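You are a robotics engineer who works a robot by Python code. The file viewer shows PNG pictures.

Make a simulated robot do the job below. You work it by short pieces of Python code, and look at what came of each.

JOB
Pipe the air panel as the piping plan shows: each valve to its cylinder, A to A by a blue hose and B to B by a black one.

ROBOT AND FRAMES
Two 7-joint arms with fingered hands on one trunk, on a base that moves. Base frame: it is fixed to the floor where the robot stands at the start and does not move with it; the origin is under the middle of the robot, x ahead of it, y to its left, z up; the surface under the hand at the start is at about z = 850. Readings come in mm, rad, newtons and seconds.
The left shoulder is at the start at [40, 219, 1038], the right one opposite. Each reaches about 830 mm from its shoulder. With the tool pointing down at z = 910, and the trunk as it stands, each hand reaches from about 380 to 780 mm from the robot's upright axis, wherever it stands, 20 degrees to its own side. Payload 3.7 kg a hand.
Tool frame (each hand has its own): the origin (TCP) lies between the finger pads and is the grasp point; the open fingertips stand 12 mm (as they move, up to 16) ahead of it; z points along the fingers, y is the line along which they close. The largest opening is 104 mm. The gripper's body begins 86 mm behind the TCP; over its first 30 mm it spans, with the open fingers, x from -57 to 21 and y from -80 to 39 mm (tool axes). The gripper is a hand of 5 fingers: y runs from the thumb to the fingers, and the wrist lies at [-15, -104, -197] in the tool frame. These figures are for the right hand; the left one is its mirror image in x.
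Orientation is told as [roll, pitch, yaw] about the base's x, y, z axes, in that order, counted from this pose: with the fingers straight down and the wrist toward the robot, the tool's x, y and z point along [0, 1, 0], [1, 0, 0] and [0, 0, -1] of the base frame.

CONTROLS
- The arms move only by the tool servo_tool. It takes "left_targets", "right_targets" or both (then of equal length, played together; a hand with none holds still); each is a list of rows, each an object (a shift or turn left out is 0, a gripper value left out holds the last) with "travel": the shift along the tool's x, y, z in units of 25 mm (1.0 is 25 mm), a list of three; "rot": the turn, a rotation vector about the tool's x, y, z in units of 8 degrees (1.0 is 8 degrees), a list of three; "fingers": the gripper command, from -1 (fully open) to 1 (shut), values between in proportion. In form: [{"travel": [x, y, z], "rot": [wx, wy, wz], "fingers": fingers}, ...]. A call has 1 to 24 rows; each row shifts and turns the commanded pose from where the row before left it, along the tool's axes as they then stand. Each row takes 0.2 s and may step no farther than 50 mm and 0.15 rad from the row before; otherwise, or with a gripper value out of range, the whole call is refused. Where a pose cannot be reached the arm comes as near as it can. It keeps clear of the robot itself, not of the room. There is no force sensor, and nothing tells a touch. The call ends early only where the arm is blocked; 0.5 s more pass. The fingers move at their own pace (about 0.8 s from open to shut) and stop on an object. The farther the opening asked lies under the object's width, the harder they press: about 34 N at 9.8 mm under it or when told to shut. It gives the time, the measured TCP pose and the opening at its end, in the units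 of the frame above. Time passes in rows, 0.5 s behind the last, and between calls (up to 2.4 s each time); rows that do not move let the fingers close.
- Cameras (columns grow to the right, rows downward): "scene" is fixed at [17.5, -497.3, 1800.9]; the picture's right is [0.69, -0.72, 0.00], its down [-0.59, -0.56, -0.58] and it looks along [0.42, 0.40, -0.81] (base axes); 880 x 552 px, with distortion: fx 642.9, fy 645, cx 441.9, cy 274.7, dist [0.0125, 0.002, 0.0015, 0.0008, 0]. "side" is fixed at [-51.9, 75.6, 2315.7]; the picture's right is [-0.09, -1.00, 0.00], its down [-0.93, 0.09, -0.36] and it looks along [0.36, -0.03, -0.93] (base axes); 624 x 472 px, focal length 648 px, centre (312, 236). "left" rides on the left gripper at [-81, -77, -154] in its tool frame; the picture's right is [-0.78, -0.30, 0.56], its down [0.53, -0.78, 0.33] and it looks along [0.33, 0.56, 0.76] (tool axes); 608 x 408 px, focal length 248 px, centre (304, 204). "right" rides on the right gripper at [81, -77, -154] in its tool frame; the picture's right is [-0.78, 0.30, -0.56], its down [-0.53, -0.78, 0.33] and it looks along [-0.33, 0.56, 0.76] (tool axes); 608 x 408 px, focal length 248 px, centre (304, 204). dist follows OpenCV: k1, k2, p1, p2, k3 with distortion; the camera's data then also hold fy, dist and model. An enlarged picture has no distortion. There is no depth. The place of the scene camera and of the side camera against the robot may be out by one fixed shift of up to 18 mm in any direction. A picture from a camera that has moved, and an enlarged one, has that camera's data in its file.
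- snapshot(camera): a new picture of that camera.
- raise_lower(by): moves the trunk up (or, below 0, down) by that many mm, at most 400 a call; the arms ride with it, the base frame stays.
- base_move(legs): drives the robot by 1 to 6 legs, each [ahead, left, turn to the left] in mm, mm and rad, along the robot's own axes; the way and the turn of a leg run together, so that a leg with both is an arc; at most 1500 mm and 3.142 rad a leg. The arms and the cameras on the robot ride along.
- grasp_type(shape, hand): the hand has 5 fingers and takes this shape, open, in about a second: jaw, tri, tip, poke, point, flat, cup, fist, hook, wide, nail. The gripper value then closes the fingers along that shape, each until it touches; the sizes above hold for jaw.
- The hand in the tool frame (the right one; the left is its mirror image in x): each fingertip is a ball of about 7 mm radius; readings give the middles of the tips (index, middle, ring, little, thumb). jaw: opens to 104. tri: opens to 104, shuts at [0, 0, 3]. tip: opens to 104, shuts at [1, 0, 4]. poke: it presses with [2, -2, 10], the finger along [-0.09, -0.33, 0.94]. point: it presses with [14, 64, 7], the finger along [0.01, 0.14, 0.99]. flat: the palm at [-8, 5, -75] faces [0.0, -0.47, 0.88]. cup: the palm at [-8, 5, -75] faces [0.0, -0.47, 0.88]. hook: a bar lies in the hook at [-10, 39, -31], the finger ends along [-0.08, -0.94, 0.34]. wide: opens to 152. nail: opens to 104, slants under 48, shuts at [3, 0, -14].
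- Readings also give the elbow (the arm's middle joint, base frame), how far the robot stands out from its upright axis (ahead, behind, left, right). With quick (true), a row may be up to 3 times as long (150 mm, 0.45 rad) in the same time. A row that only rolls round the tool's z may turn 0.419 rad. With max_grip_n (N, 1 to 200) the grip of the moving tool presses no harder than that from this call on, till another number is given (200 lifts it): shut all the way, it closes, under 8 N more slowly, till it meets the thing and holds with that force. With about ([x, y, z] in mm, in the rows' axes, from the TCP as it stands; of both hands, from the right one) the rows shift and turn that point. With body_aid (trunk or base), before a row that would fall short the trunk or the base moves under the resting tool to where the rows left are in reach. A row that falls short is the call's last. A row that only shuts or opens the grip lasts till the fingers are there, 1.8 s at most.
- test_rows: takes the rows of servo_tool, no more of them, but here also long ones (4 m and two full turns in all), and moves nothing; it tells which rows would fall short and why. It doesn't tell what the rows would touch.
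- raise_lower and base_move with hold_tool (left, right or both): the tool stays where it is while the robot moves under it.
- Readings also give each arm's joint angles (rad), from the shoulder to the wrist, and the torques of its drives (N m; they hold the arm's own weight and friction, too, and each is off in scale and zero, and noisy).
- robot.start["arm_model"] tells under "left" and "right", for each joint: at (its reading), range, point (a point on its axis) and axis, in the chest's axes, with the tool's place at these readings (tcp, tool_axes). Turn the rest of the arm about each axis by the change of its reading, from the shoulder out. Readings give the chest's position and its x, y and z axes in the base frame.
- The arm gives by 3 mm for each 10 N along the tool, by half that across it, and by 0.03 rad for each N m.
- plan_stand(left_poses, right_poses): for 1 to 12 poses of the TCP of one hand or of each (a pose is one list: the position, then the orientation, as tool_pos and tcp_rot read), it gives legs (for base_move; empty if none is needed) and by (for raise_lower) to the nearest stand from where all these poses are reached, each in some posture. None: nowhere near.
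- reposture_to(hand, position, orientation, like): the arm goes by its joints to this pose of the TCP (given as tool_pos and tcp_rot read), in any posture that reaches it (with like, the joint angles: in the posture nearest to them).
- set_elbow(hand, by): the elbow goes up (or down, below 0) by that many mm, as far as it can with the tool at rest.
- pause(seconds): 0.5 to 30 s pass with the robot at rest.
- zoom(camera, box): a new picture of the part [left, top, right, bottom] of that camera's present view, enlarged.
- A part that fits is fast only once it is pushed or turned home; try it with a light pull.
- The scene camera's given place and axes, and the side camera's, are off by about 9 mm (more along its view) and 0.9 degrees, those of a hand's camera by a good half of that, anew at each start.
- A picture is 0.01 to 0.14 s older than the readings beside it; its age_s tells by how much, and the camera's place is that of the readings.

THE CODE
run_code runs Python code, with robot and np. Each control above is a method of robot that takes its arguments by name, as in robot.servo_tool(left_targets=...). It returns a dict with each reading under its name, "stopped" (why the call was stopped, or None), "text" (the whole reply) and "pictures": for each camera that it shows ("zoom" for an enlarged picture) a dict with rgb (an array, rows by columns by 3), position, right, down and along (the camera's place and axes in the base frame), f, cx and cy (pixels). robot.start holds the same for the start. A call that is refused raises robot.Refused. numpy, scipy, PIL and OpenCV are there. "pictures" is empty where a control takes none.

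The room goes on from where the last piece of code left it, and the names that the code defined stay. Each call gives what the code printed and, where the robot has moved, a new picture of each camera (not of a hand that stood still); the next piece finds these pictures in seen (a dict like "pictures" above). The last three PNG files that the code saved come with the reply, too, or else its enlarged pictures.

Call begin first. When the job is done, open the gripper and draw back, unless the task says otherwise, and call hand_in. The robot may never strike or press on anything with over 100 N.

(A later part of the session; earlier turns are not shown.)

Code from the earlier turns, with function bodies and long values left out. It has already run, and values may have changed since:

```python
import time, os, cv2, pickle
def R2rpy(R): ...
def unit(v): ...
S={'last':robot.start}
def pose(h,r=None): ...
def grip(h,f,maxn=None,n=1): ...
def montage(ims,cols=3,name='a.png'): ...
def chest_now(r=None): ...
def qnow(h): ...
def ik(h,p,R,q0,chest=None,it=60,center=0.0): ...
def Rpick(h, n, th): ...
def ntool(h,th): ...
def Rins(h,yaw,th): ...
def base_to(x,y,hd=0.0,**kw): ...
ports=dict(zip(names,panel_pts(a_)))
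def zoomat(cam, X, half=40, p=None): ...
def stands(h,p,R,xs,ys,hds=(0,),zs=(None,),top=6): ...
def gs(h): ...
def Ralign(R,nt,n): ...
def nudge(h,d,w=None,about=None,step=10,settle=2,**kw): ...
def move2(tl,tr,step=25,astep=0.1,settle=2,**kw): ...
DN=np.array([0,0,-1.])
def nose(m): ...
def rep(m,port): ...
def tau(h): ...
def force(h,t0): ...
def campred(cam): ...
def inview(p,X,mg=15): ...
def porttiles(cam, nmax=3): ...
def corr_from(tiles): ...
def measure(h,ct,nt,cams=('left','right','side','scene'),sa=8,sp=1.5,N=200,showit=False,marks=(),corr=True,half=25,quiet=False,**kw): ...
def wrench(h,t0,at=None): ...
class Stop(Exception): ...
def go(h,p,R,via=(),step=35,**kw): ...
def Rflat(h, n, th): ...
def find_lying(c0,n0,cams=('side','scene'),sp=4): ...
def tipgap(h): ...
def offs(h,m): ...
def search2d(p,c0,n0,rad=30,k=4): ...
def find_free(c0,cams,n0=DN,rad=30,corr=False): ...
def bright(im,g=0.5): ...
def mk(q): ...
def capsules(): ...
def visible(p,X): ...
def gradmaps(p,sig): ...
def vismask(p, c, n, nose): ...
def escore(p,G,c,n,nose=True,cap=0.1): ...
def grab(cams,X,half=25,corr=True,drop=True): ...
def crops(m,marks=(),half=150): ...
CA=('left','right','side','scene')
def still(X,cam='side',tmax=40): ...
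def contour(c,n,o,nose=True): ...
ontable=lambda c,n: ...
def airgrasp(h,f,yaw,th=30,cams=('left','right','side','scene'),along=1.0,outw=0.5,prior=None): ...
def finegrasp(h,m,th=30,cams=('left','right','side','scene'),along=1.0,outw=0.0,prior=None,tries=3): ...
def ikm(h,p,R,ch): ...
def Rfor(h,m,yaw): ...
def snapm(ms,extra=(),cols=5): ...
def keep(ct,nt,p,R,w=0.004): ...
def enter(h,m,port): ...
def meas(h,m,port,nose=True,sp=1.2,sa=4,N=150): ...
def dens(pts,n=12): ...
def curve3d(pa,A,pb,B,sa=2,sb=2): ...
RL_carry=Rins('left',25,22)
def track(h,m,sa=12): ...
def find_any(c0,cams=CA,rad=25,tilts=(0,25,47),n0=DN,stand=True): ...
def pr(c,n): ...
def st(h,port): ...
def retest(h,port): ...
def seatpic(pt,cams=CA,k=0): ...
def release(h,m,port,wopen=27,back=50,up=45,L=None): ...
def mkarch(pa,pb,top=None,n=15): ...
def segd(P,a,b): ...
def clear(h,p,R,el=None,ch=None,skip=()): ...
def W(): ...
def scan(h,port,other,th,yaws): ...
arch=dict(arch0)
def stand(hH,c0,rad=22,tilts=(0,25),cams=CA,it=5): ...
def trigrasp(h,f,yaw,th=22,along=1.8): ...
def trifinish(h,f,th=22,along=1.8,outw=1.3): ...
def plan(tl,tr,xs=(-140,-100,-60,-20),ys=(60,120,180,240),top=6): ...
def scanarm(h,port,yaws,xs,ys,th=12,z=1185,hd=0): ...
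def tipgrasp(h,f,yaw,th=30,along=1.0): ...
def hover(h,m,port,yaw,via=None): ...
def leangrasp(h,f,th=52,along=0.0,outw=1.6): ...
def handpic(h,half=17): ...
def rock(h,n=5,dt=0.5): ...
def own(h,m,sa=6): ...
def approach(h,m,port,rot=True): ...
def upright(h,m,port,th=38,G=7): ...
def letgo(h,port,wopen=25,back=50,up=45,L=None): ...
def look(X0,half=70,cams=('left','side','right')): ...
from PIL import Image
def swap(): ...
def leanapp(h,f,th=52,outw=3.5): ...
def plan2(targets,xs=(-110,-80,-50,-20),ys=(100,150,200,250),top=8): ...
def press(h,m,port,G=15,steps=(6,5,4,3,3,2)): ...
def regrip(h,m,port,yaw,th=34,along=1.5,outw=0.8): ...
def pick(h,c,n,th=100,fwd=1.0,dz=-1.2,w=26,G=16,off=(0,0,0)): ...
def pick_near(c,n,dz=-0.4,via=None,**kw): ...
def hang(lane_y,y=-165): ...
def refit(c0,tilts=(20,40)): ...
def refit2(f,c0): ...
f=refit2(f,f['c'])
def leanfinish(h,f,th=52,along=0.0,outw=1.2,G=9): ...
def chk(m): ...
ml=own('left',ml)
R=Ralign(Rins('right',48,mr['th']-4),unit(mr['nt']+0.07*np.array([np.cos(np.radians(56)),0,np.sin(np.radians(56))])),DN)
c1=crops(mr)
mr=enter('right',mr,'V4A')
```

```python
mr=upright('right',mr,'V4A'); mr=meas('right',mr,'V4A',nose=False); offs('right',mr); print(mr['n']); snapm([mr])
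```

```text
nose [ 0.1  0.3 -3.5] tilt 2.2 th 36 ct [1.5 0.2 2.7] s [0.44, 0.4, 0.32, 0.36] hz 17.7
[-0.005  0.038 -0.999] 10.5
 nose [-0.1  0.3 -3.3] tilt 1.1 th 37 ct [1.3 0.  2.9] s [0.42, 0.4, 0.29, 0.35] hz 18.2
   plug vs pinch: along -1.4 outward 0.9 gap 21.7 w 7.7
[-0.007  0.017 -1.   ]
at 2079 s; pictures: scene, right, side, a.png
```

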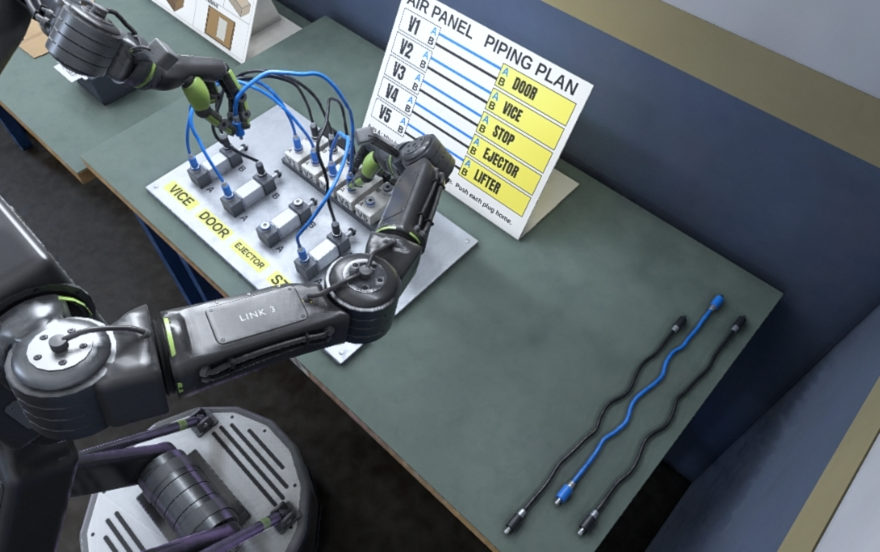

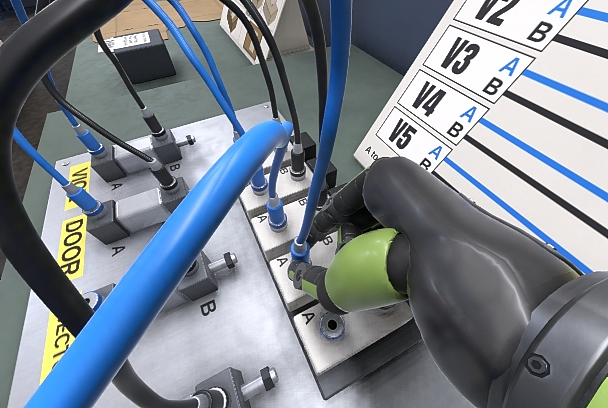

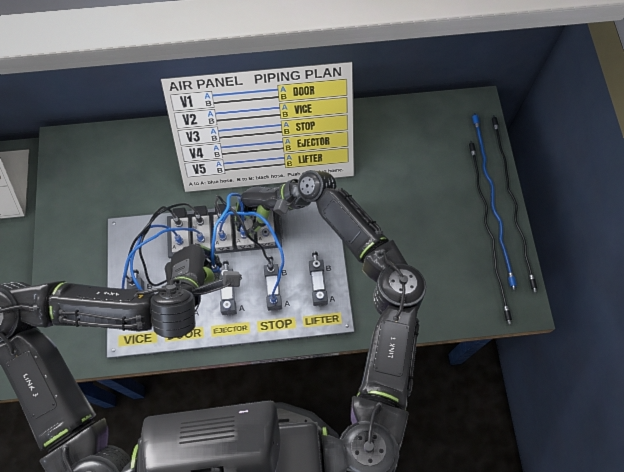

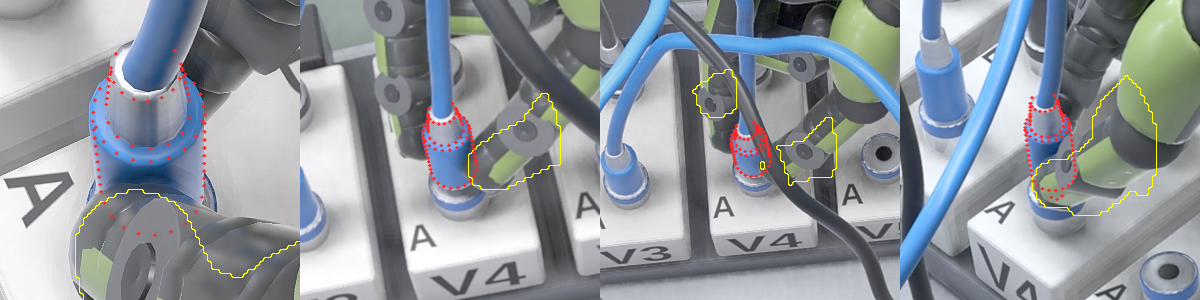

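```python
try:
    mr=press('right',mr,'V4A',G=18,steps=(6,5,4,3,3,2))
finally:
    gs('right'); montage(crops(S['m']),4)
```

```text
nose [-0.9  0.2 -3.3] tilt 4.0 th 40 ct [4.4 0.6 1.4] s [0.29, 0.39, 0.33, 0.37] hz 15.0
  F [ 0.4  2.8 -5.4] w 7.6
   plug vs pinch: along -3.1 outward 1.1 gap 19.4 w 7.6
 nose [ 0.3  0.4 -4. ] tilt 6.9 th 41 ct [5.3 1.  2.3] s [0.4, 0.37, 0.33, 0.38] hz 14.3
  F [  0.1   2.4 -11.6] w 7.2
   plug vs pinch: along -1.9 outward 0.9 gap 19.3 w 7.2
 nose [ 0.4  0.2 -4.4] tilt 7.7 th 40 ct [4.9 1.3 1.7] s [0.42, 0.38, 0.31, 0.38] hz 13.6
  F [ -0.3   0.7 -16.7] w 8.7
   plug vs pinch: along -2.4 outward 0.9 gap 21.5 w 8.7
 nose [-0.3  0.4 -9.1] tilt 1.3 th 37 ct [4.7 0.5 1.4] s [0.4, 0.41, 0.3, 0.36] hz 9.0
  F [ -2.   -0.7 -14.2] w 8.7
   plug vs pinch: along -2.6 outward 1.4 gap 21.1 w 8.7
 nose [ 0.1  0.4 -9.3] tilt 0.7 th 38 ct [4.8 0.3 1.4] s [0.38, 0.41, 0.3, 0.36] hz 8.8
  F [ -0.6  -1.1 -17.4] w 8.6
   plug vs pinch: along -2.9 outward 0.9 gap 22.5 w 8.6
w 8.6 tips [2.4, 11.0, 4.0] [2.2, -11.4, 2.3] pos [495.2, 181.5, 920.8]
at 2088 s; pictures: scene, right, side, a.png
```

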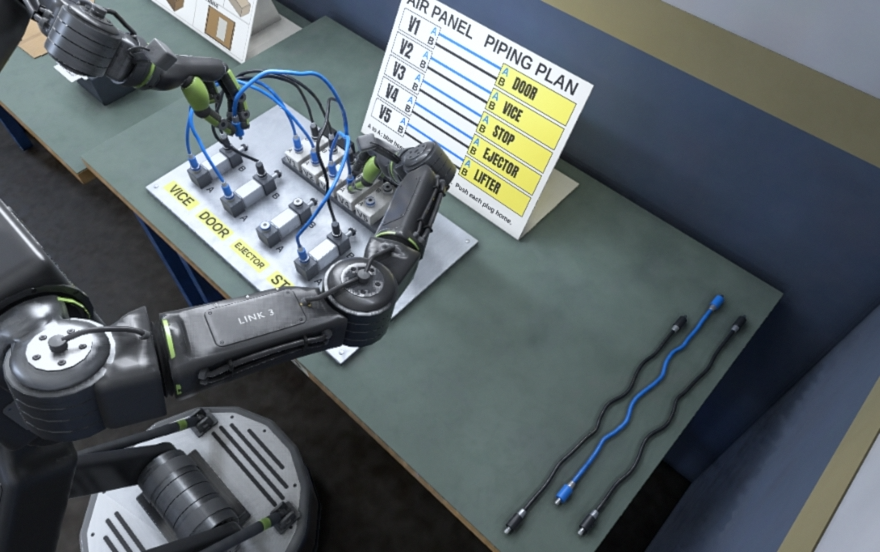

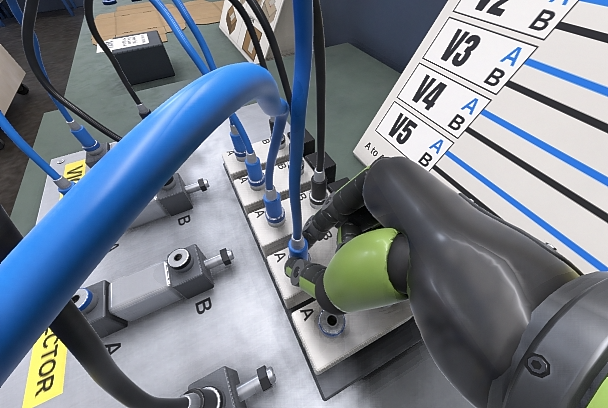

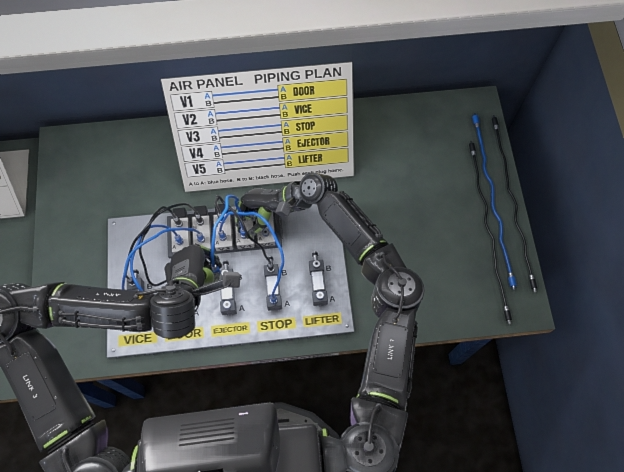

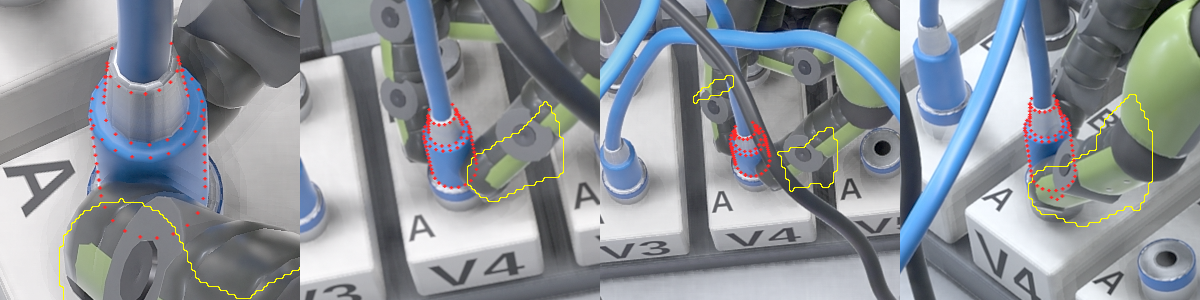

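```python
letgo('right','V4A')
go('right',np.array([510,60,990.]),Rins('right',50,38),step=20)
ims=seatpic('V4A')
go('right',np.array([430,-25,1000.]),Rins('right',55,35),step=25)
ims+=seatpic('V4A'); montage([cv2.resize(i,(400,400)) for i in ims],4)
ml=measure('left',ml['ct'],ml['nt'],cams=CA,sp=1.5,sa=6,N=300)
for yaw in (-10,0,10,20):
    R=Rfor('left',ml,yaw)
    for dz in (42,10):
        p=ports['EJECTORA']+[0,0,dz]-R@ml['ct']; q,e,m,el=ik('left',p,R,qnow('left'),chest_now(),it=40,center=0.05); print(yaw,dz,round(m,2),round(e,1),clear('left',p,R))
```

```text
rest [-0.7 -2.6 -5.6]
V4A seat [-0.   0.1 -0.3] [-0.003  0.007 -1.   ] 0.41 [('left', 5), ('right', 2), ('side', None), ('scene', None)]
V4A seat [-0.2 -0.  -0.4] [-0.006  0.004 -1.   ] 0.42 [('left', 5), ('right', 3), ('side', None), ('scene', None)]
t 2095.0 c [ 338.5  224.6 1128.7] n [-0.104 -0.093 -0.99 ] s [0.48, 0.37, 0.46] np [5, 0] ct [-1.7  6.5  6.5] th 14.3 ny -0.12
-10 42 0.13 0.0 ([(20, 'knuck', 'V1B'), (39, 'ring', 'V1B'), (43, 'knuck', 'V1A'), (43, 'palm', 'V1A')], array([ 214.,  615., 1114.]))
-10 10 0.17 0.0 ([(24, 'knuck', 'V1B'), (34, 'palm', 'V1A'), (36, 'knuck', 'V1A'), (43, 'palm', 'V1B')], array([ 207.,  615., 1093.]))
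0 42 0.12 0.0 ([(25, 'knuck', 'V1B'), (39, 'knuck', 'V1A'), (41, 'ring', 'V1B'), (47, 'ring', 'V1A')], array([ 233.,  591., 1117.]))
0 10 0.16 0.0 ([(30, 'knuck', 'V1A'), (30, 'knuck', 'V1B'), (42, 'ring', 'V1A'), (43, 'palm', 'V1A')], array([ 224.,  592., 1091.]))
10 42 0.14 0.0 ([(33, 'knuck', 'V1B'), (38, 'knuck', 'V1A'), (43, 'ring', 'V1A'), (46, 'ring', 'V1B')], array([ 252.,  562., 1124.]))
10 10 0.17 0.0 ([(29, 'knuck', 'V1A'), (38, 'knuck', 'V1B'), (38, 'ring', 'V1A'), (54, 'palm', 'V1A')], array([ 242.,  564., 1093.]))
20 42 0.15 0.0 ([(41, 'knuck', 'V1A'), (42, 'knuck', 'V1B'), (42, 'ring', 'V1A'), (54, 'ring', 'V1B')], array([ 268.,  530., 1137.]))
20 10 0.16 0.0 ([(31, 'knuck', 'V1A'), (37, 'ring', 'V1A'), (47, 'knuck', 'V1B'), (64, 'ring', 'V1B')], array([ 258.,  533., 1101.]))
at 2095 s; pictures: scene, right, side, a.png
```

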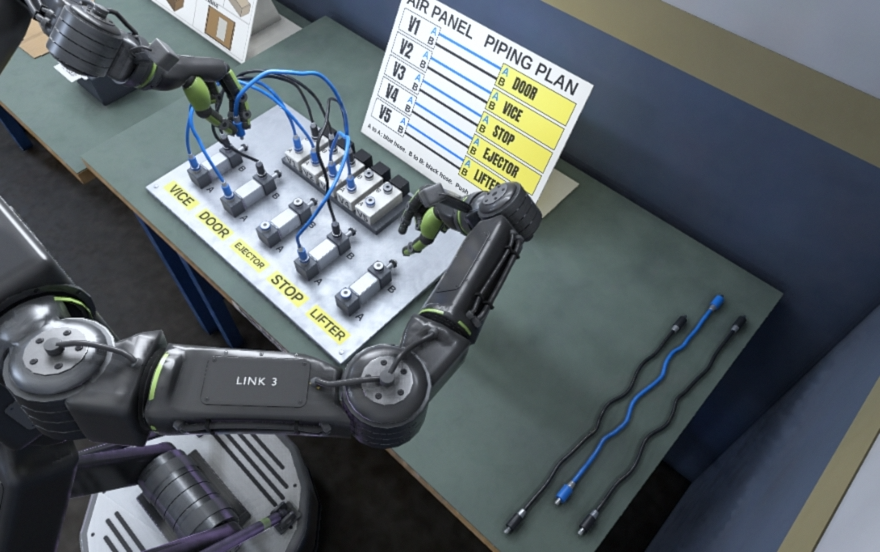

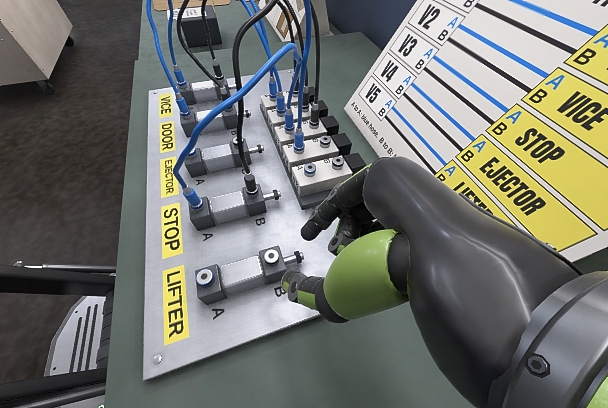

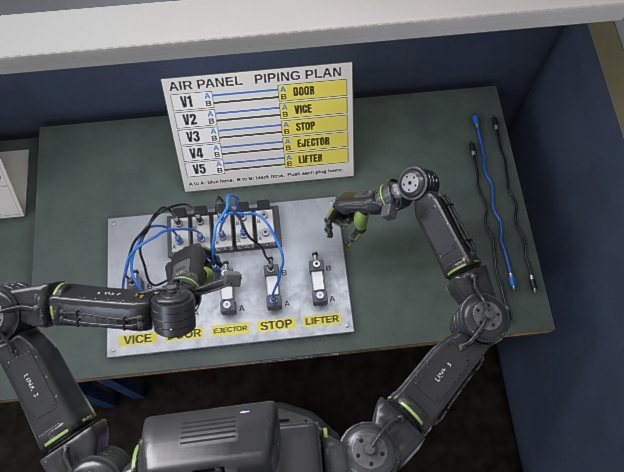

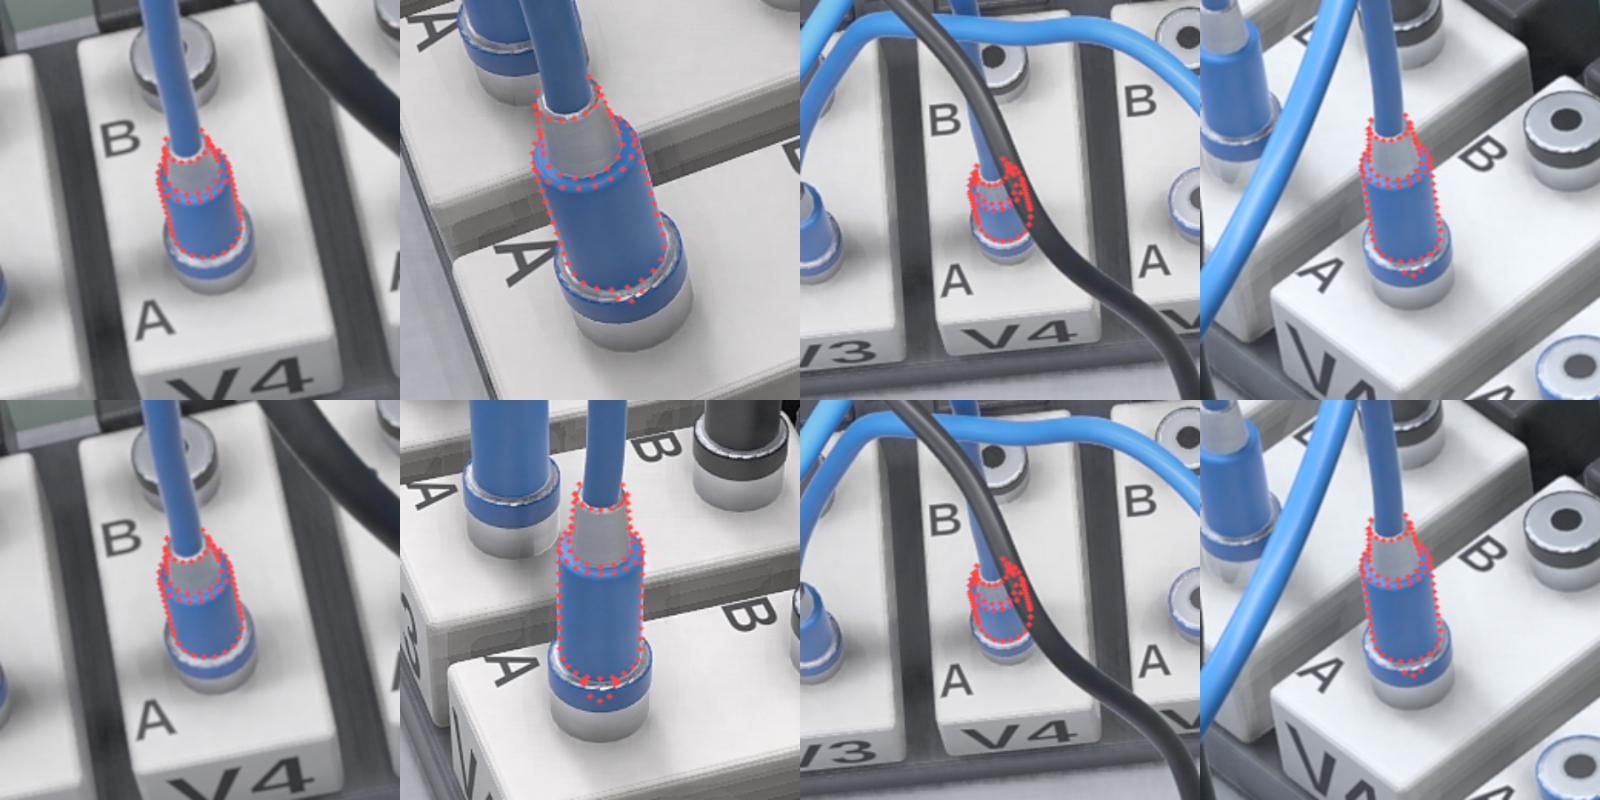

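```python
base_to(-115,205,hold_tool='both'); ml=own('left',ml)
R=Rfor('left',ml,15)
go('left',np.array([335,230,1030.]),R,step=14); ml=own('left',ml)
ml=hover('left',ml,'EJECTORA',15); snapm([ml])
```

```text
base [-116.6, 200.7, -0.006]
left t 2097.0 ct [-1.8  6.5  6.5] th 14 ny -0.14 [0.42] w 3.4 thumb [0.2, -5.0, 1.7]
left t 2099.0 ct [-1.8  6.7  6.5] th 13 ny -0.13 [0.41] w 3.3 thumb [0.2, -5.0, 1.7]
t 2099.0 c [ 345.5  228.5 1024.2] n [ 0.015 -0.017 -1.   ] s [0.4, 0.43, 0.31, 0.41] np [4, 3] ct [-1.3  7.5  7.2] th 13.0 ny -0.12
clear [(33, 'knuck', 'V1A'), (38, 'ring', 'V1A'), (43, 'knuck', 'V1B'), (60, 'ring', 'V1B')]
t 2101.1 c [328.5 234.7 946. ] n [ 0.005 -0.004 -1.   ] s [0.35, 0.38, 0.29, 0.36] np [4, 3] ct [-1.2  7.2  7.1] th 12.9 ny -0.12
w 3.3 26.6
at 2101 s; pictures: scene, left, side, a.png
```

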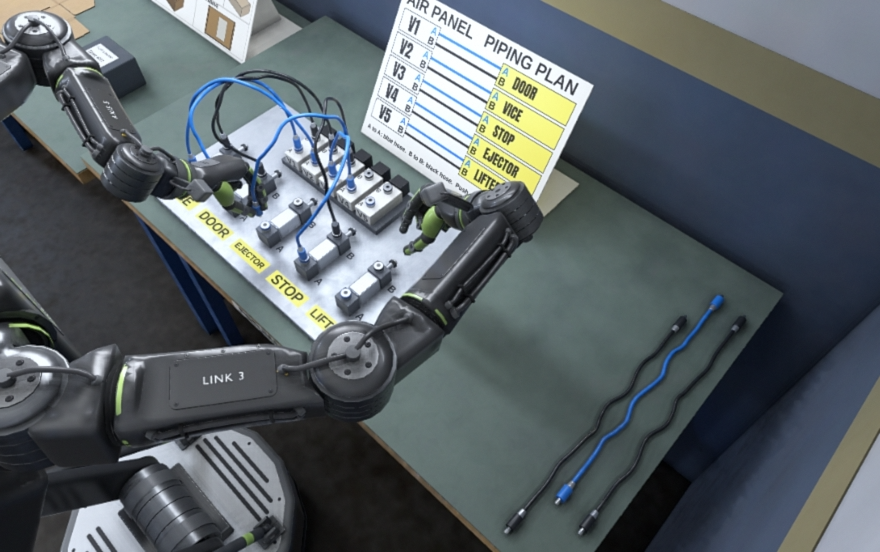

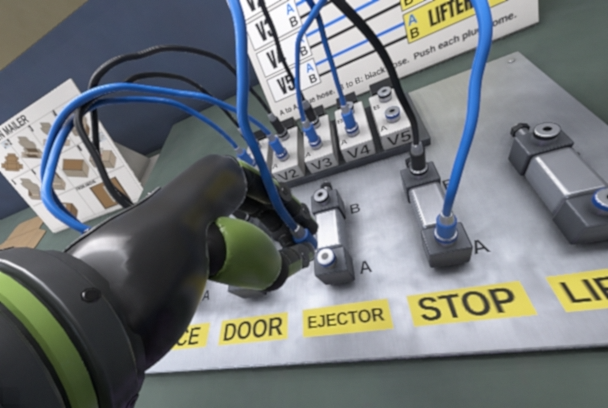

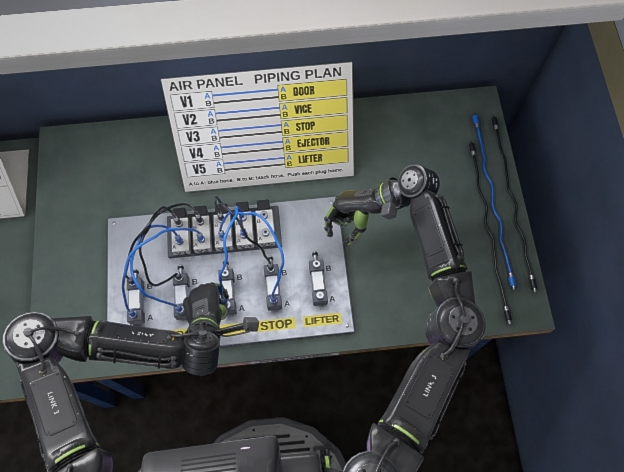

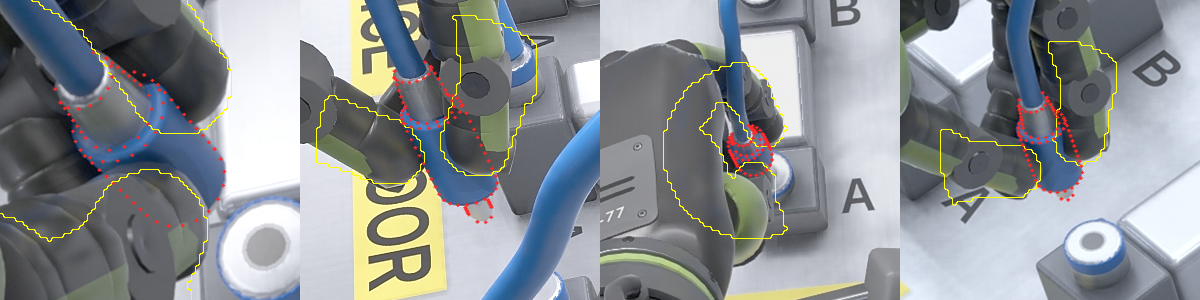

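```python
nudge('right',np.array([35,0,0.]),step=15)
ml=approach('left',ml,'EJECTORA'); c1=crops(ml)
ml=enter('left',ml,'EJECTORA')
try:
    ml=press('left',ml,'EJECTORA',G=15)
finally:
    montage(c1+crops(S['m']),4)
```

```text
nose [1.2 0.  7.8] tilt 0.2 th 13 ct [-1.3  7.3  7.1] s [0.41, 0.31, 0.27, 0.34] hz 33.5
 nose [ 0.2 -0.1  4.2] tilt 0.5 th 12 ct [-1.4  7.4  7. ] s [0.33, 0.3, 0.28, 0.35] hz 29.8
 nose [-0.1 -0.2 -2.2] tilt 1.3 th 12 ct [-1.4  7.3  6.6] s [0.32, 0.21, 0.27, 0.35] hz 23.1
  F [ 0.3 -0.1 -2.4]
 nose [-0.1 -0.1 -4.1] tilt 0.8 th 14 ct [-1.7  7.8  5.3] s [0.33, 0.18, 0.26, 0.33] hz 19.7
  F [ 2.6 -0.1 -7.5] w 2.1
 nose [ 0.3 -0.1 -8.3] tilt 1.8 th 15 ct [-1.6  8.4  5. ] s [0.31, 0.17, 0.29, 0.31] hz 15.2
  F [ 2.4 -0.  -6.9] w 2.3
 nose [-0.5  0.1 -9.4] tilt 1.0 th 14 ct [-1.8  8.2  4.2] s [0.34, 0.15, 0.3, 0.29] hz 13.2
  F [  5.   -0.6 -12.5] w 2.4
 nose [-0.3  0.3 -9.4] tilt 0.7 th 14 ct [-2.1  8.9  2. ] s [0.33, 0.15, 0.29, 0.28] hz 10.9
  F [  4.4   0.1 -13.8] w 2.4
 nose [-0.6  0.3 -9.4] tilt 0.8 th 14 ct [-2.4  9.3 -0.4] s [0.33, 0.13, 0.31, 0.28] hz 8.4
  F [  4.5   0.3 -14.9] w 2.4
 nose [-0.5  0.3 -9.4] tilt 0.8 th 14 ct [-2.6  9.8 -1.2] s [0.37, 0.12, 0.35, 0.25] hz 7.6
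  F [  2.9   1.1 -14.2] w 2.4
at 2113 s; pictures: scene, right, left, side, a.png
```

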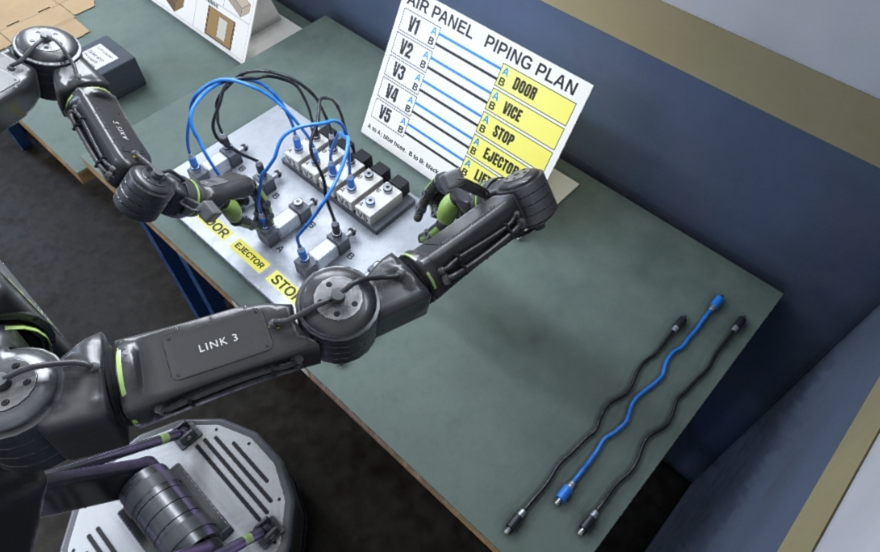

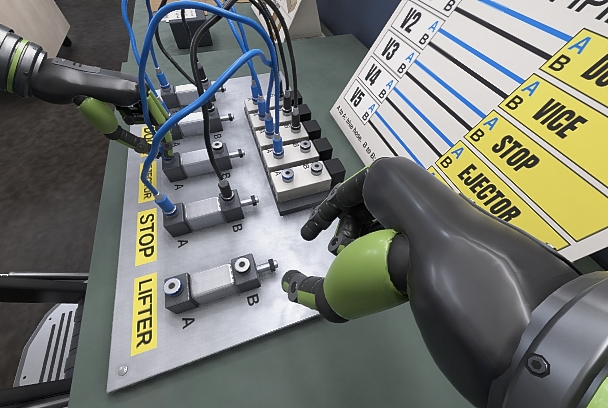

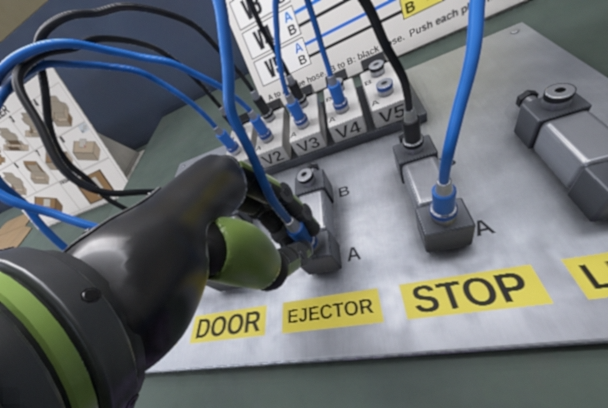

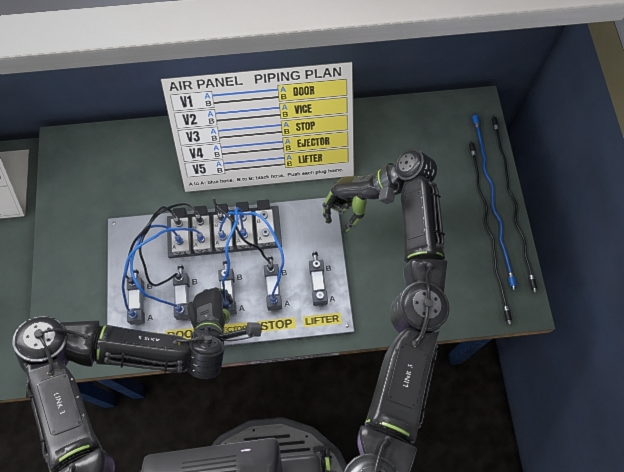

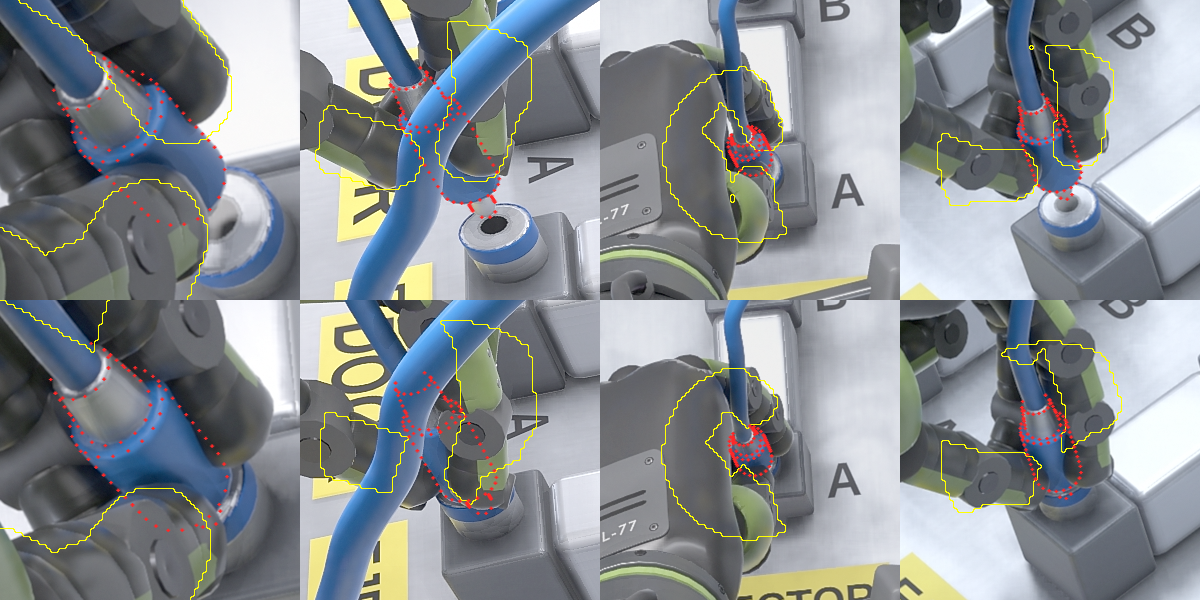

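```python
letgo('left','EJECTORA',wopen=30,back=30,up=45)
ims=seatpic('EJECTORA')
p,R=pose('left'); go('left',np.array([300,260,1180.]),R,via=[(p+[-15,0,40],R)],step=18)
ims+=seatpic('EJECTORA')+seatpic('V4A')+seatpic('V3B')+seatpic('STOPB'); montage([cv2.resize(i,(300,300)) for i in ims],6)
```

```text
rest [-0.9  2.  -1.8]
EJECTORA seat [-0.2  0.  -0.5] [ 0.008 -0.008 -1.   ] 0.4 [('left', 4), ('right', 2), ('side', None), ('scene', None)]
EJECTORA seat [-0.2  0.1 -0.8] [ 0.009 -0.013 -1.   ] 0.37 [('left', 4), ('right', 2), ('scene', None)]
V4A seat [-0.   0.  -0.4] [-0.005  0.004 -1.   ] 0.46 [('left', 4), ('right', 3), ('side', None), ('scene', None)]
V3B seat [ 0.2  0.2 -0.6] [-0.002  0.005 -1.   ] 0.37 [('left', 4), ('right', 2), ('side', None), ('scene', None)]
STOPB seat [-0.1  0.1 -0.5] [ 0.002  0.001 -1.   ] 0.51 [('left', 4), ('right', 2), ('side', None), ('scene', None)]
at 2120 s; pictures: scene, left, side, a.png
```

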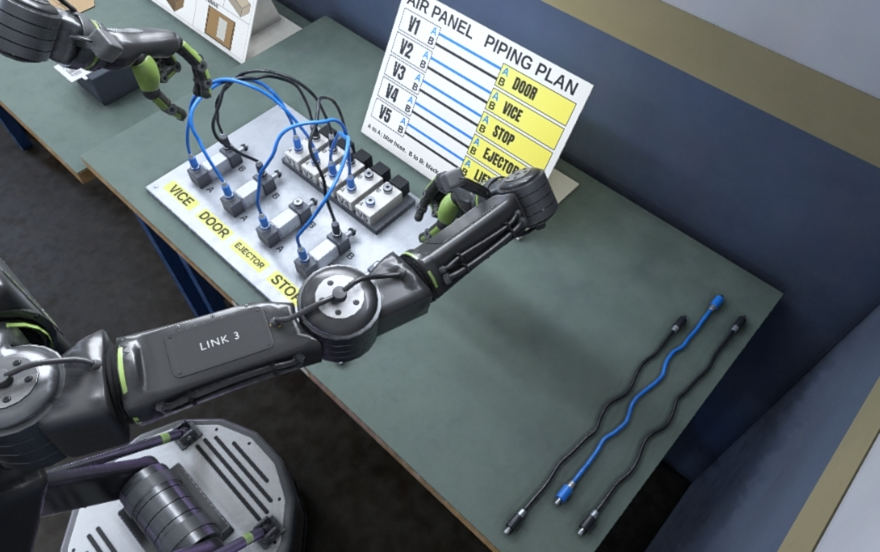

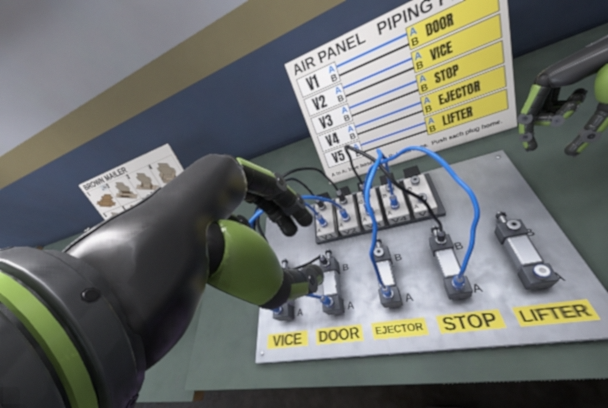

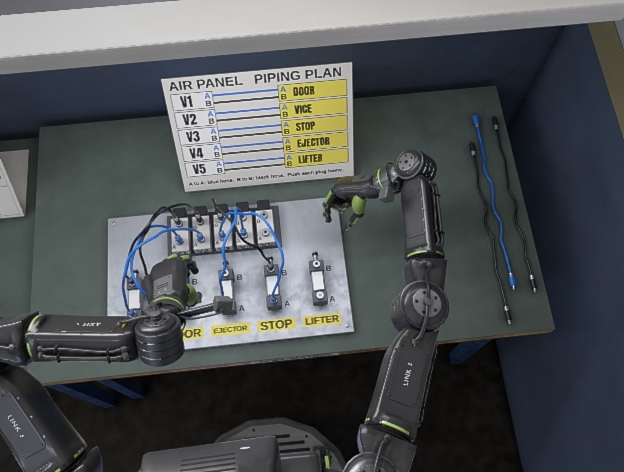

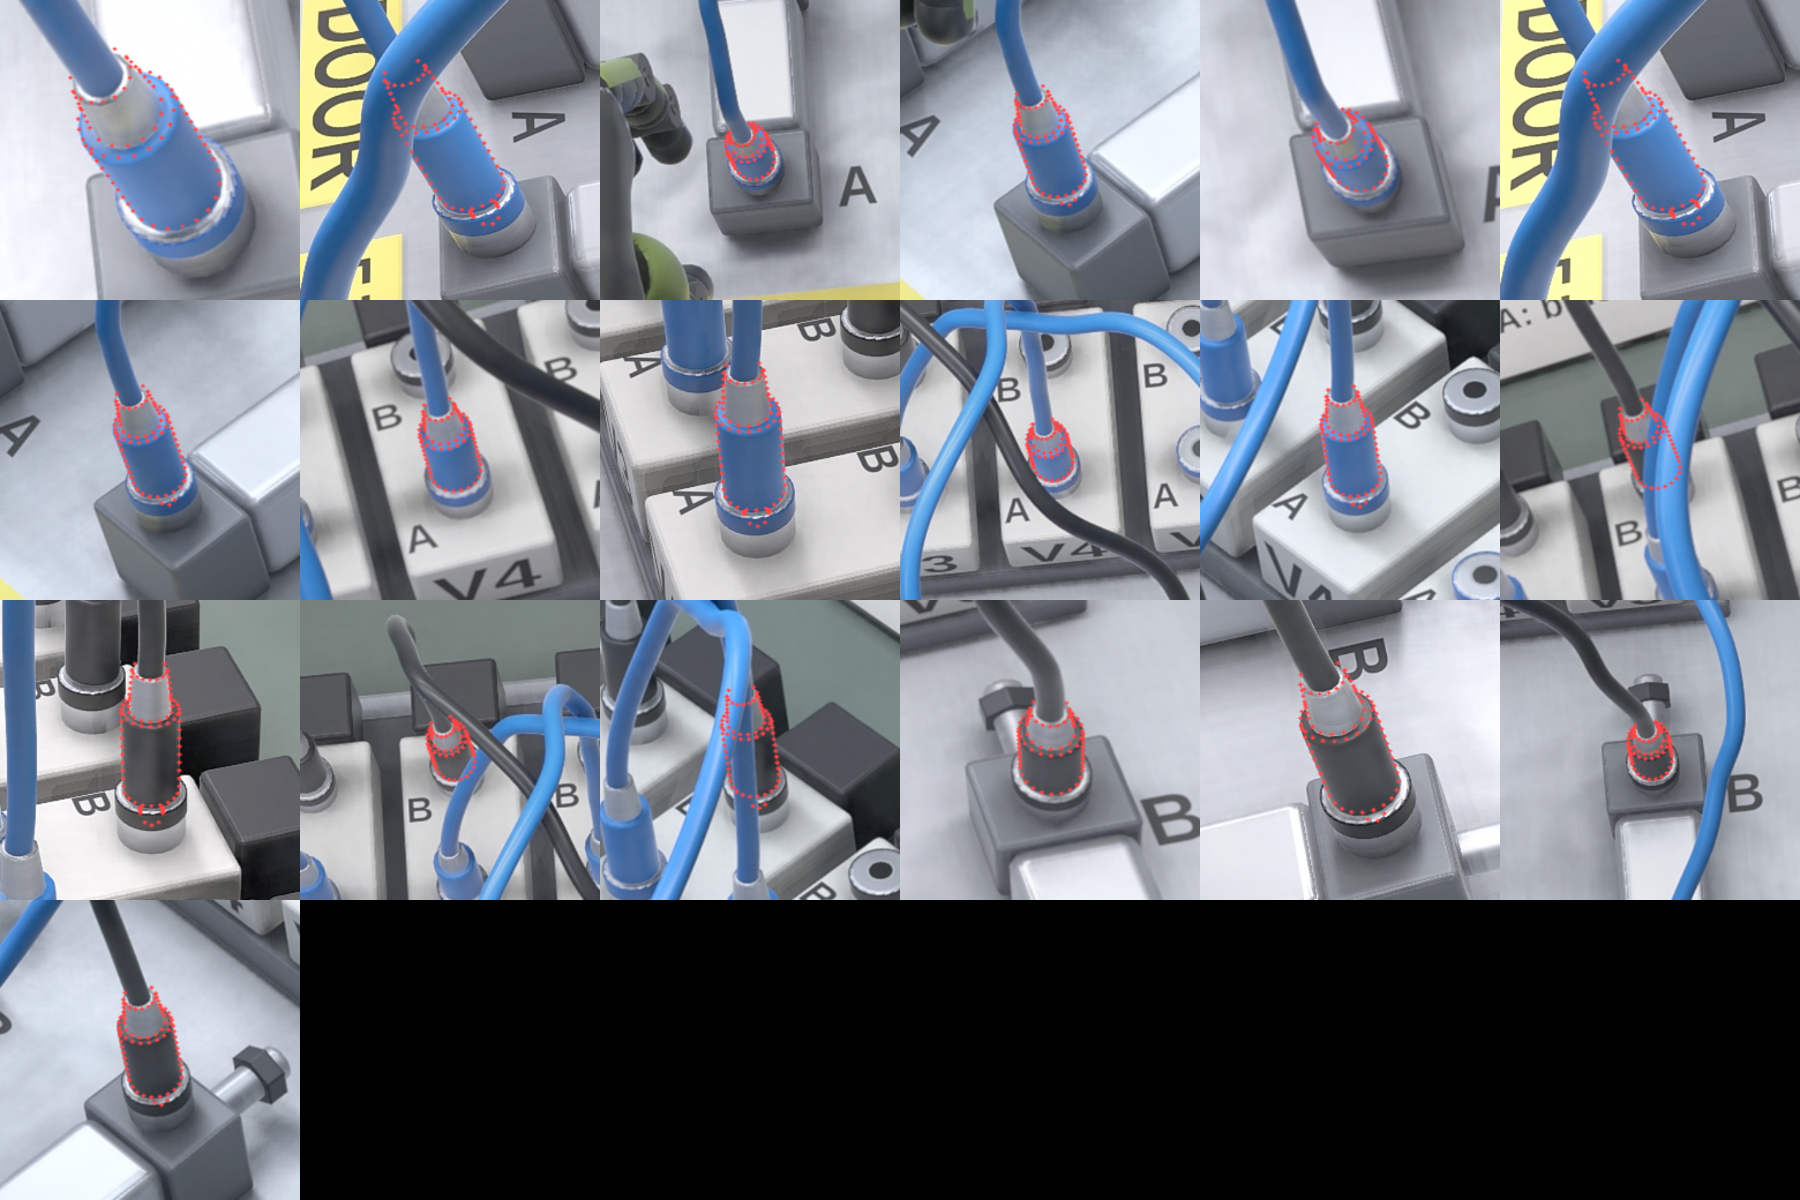

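```python
go('left',np.array([340,420,1215.]),RL_carry,via=[(np.array([310,300,1215.]),RL_carry)])
go('right',np.array([400,-140,1060.]),Rins('right',10,20),step=30)
X=np.array([440,180,1010.]); zs=[zoomat(cn,X,170) for cn in ('side','scene')]
for i,z in enumerate(zs): Image.fromarray(z['rgb']).save(f'z{i}.png')
c,n,ps=find_lying(np.array([260,-403,857.]),np.array([-1,0,0.])); print(c,n)
R=Rpick('right',n,100)
o=stands('right',c+[0,0,5],R,(-200,-170,-140,-110),(70,100,130))
```

```text
[([260.0, -403.0], 0.2), ([260.4, -403.9], 0.43)]
[ 260.45  -403.919  857.   ] [-1.    -0.007  0.   ]
(0.58, -110, 130, 0, None, array([ 0.39 ,  1.483, -0.817,  1.933,  0.678, -1.417,  2.253]), array([ -41.942, -402.219, 1162.511]))
(0.53, -140, 130, 0, None, array([ 0.441,  1.371, -0.772,  1.836,  0.65 , -1.477,  2.156]), array([ -55.03 , -395.705, 1133.381]))
(0.49, -170, 130, 0, None, array([ 0.524,  1.267, -0.77 ,  1.73 ,  0.614, -1.518,  2.07 ]), array([ -64.144, -386.118, 1109.993]))
(0.49, -110, 100, 0, None, array([ 0.385,  1.429, -0.791,  1.998,  0.647, -1.52 ,  2.291]), array([ -35.51 , -429.529, 1147.045]))
(0.47, -200, 130, 0, None, array([ 0.61 ,  1.17 , -0.782,  1.616,  0.576, -1.539,  1.995]), array([ -70.596, -374.146, 1092.476]))
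(0.44, -140, 100, 0, None, array([ 0.453,  1.323, -0.772,  1.9  ,  0.62 , -1.57 ,  2.199]), array([ -47.829, -421.666, 1120.592]))
at 2126 s; pictures: scene, right, left, side, z0.png, z1.png
```

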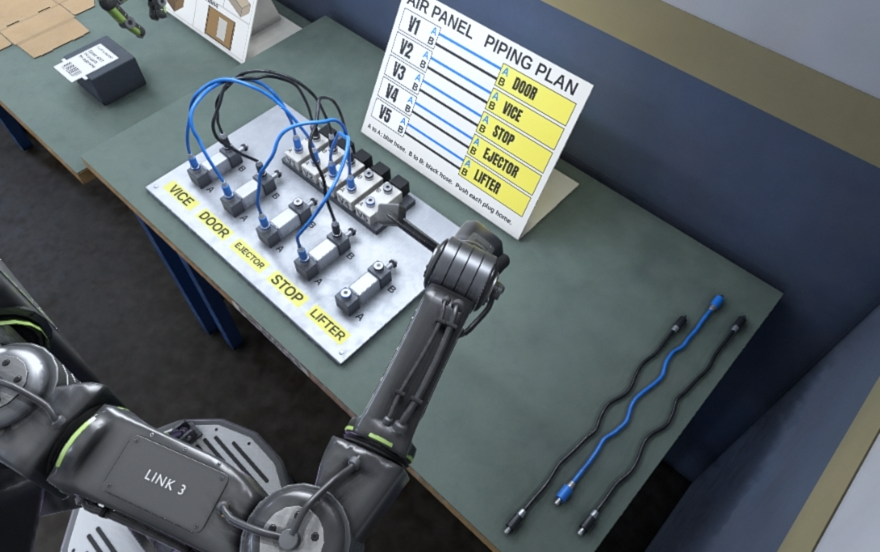

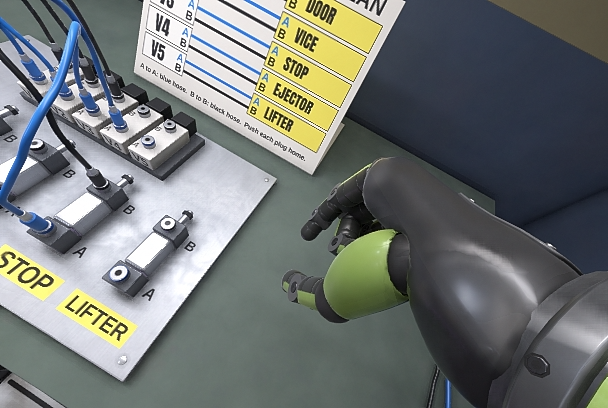

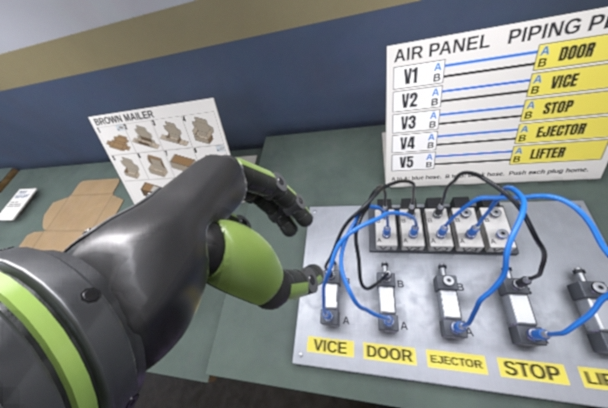

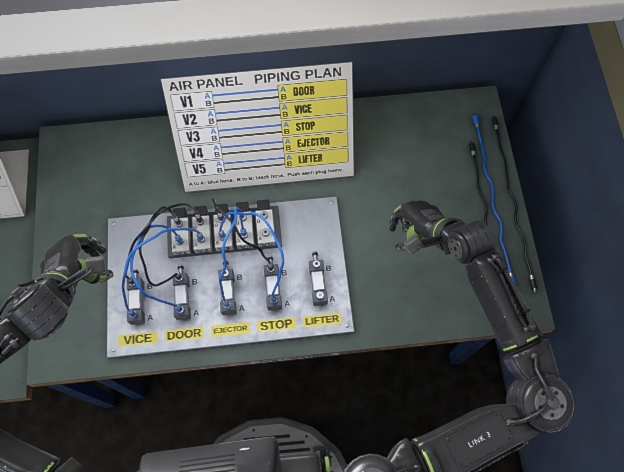

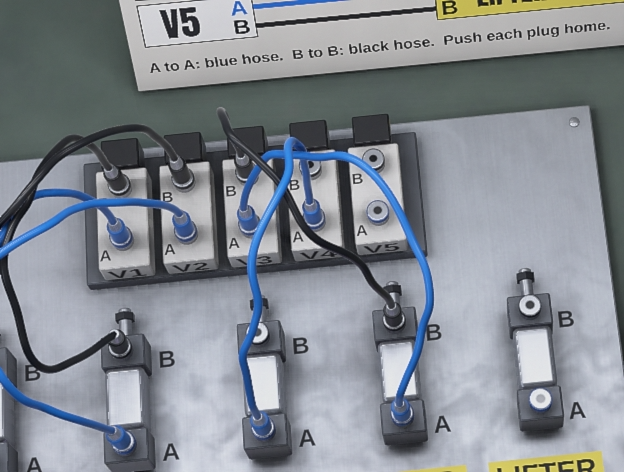

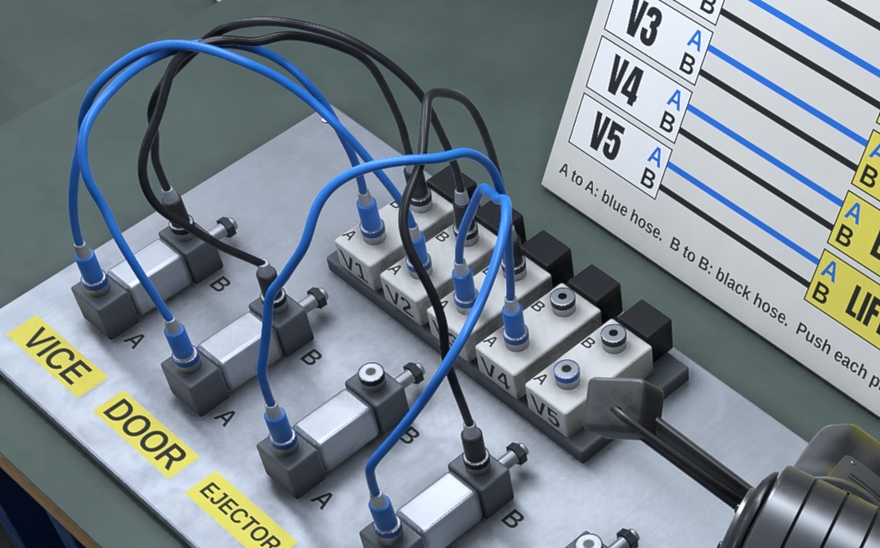

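```python
arch['V4A']=curve3d(zs[0],[(313,200),(308,165),(296,143),(288,160),(278,195),(255,240),(254,290),(245,355),(258,412)],zs[1],[(512,300),(508,220),(495,170),(470,153),(420,158),(350,170),(318,205),(300,255),(268,300),(262,360),(272,405)],1,1); print(arch['V4A'].round())
base_to(-112,115)
mr=pick_near(c,n,w=26,G=16)
rock('right',4); snapm([mr])
```

```text
[[ 494.  183.  945.]
 [ 496.  180. 1010.]
 [ 498.  185. 1047.]
 [ 471.  188. 1081.]
 [ 440.  195. 1092.]
 [ 410.  212. 1089.]
 [ 383.  217. 1065.]
 [ 352.  230. 1020.]
 [ 331.  231.  947.]]
base [-109.7, 118.1, 0.002]
elbow [-49.4, -418.5, 1184.0]
[([261.0, -404.3], 0.38)]
goto right err [-2.669  0.703 -1.452] [-0.4   -0.205 -0.095]
w 30.0 tips [-0.2, 20.2, 4.3] [0.2, -21.9, 4.0] pos [261.1, -403.6, 862.4]
w 21.9 tips [1.5, 11.6, 2.2] [1.0, -12.1, 0.6] pos [260.6, -404.2, 860.2]
w 19.0 tips [2.0, 11.1, 2.2] [0.8, -11.2, 1.5] pos [260.4, -403.7, 860.3]
w 12.8 tips [0.8, 11.7, 2.9] [0.0, -11.7, 2.5] pos [260.6, -404.3, 884.0]
t 2139.2 c [ 261.3 -404.2  879. ] n [-0.996  0.001  0.085] s [0.38] np [0] ct [-0.7  0.6  5.3] th 104.5 ny -0.01
   plug vs pinch: along 0.4 outward 2.8 gap 23.4 w 12.8
Traceback (most recent call last):
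  File "code253", line 3, in <module>
    mr=pick_near(c,n,w=26,G=16)
  File "code223", line 16, in pick_near
    if S['last']['right_grip_width']>11 or m['each'][0]<0.22: snapm([m]); raise Stop('weak pick')
                                                                          ^^^^^^^^^^^^^^^^^^^^^^^
Stop: weak pick
at 2139 s; pictures: scene, right, left, side, a.png
```

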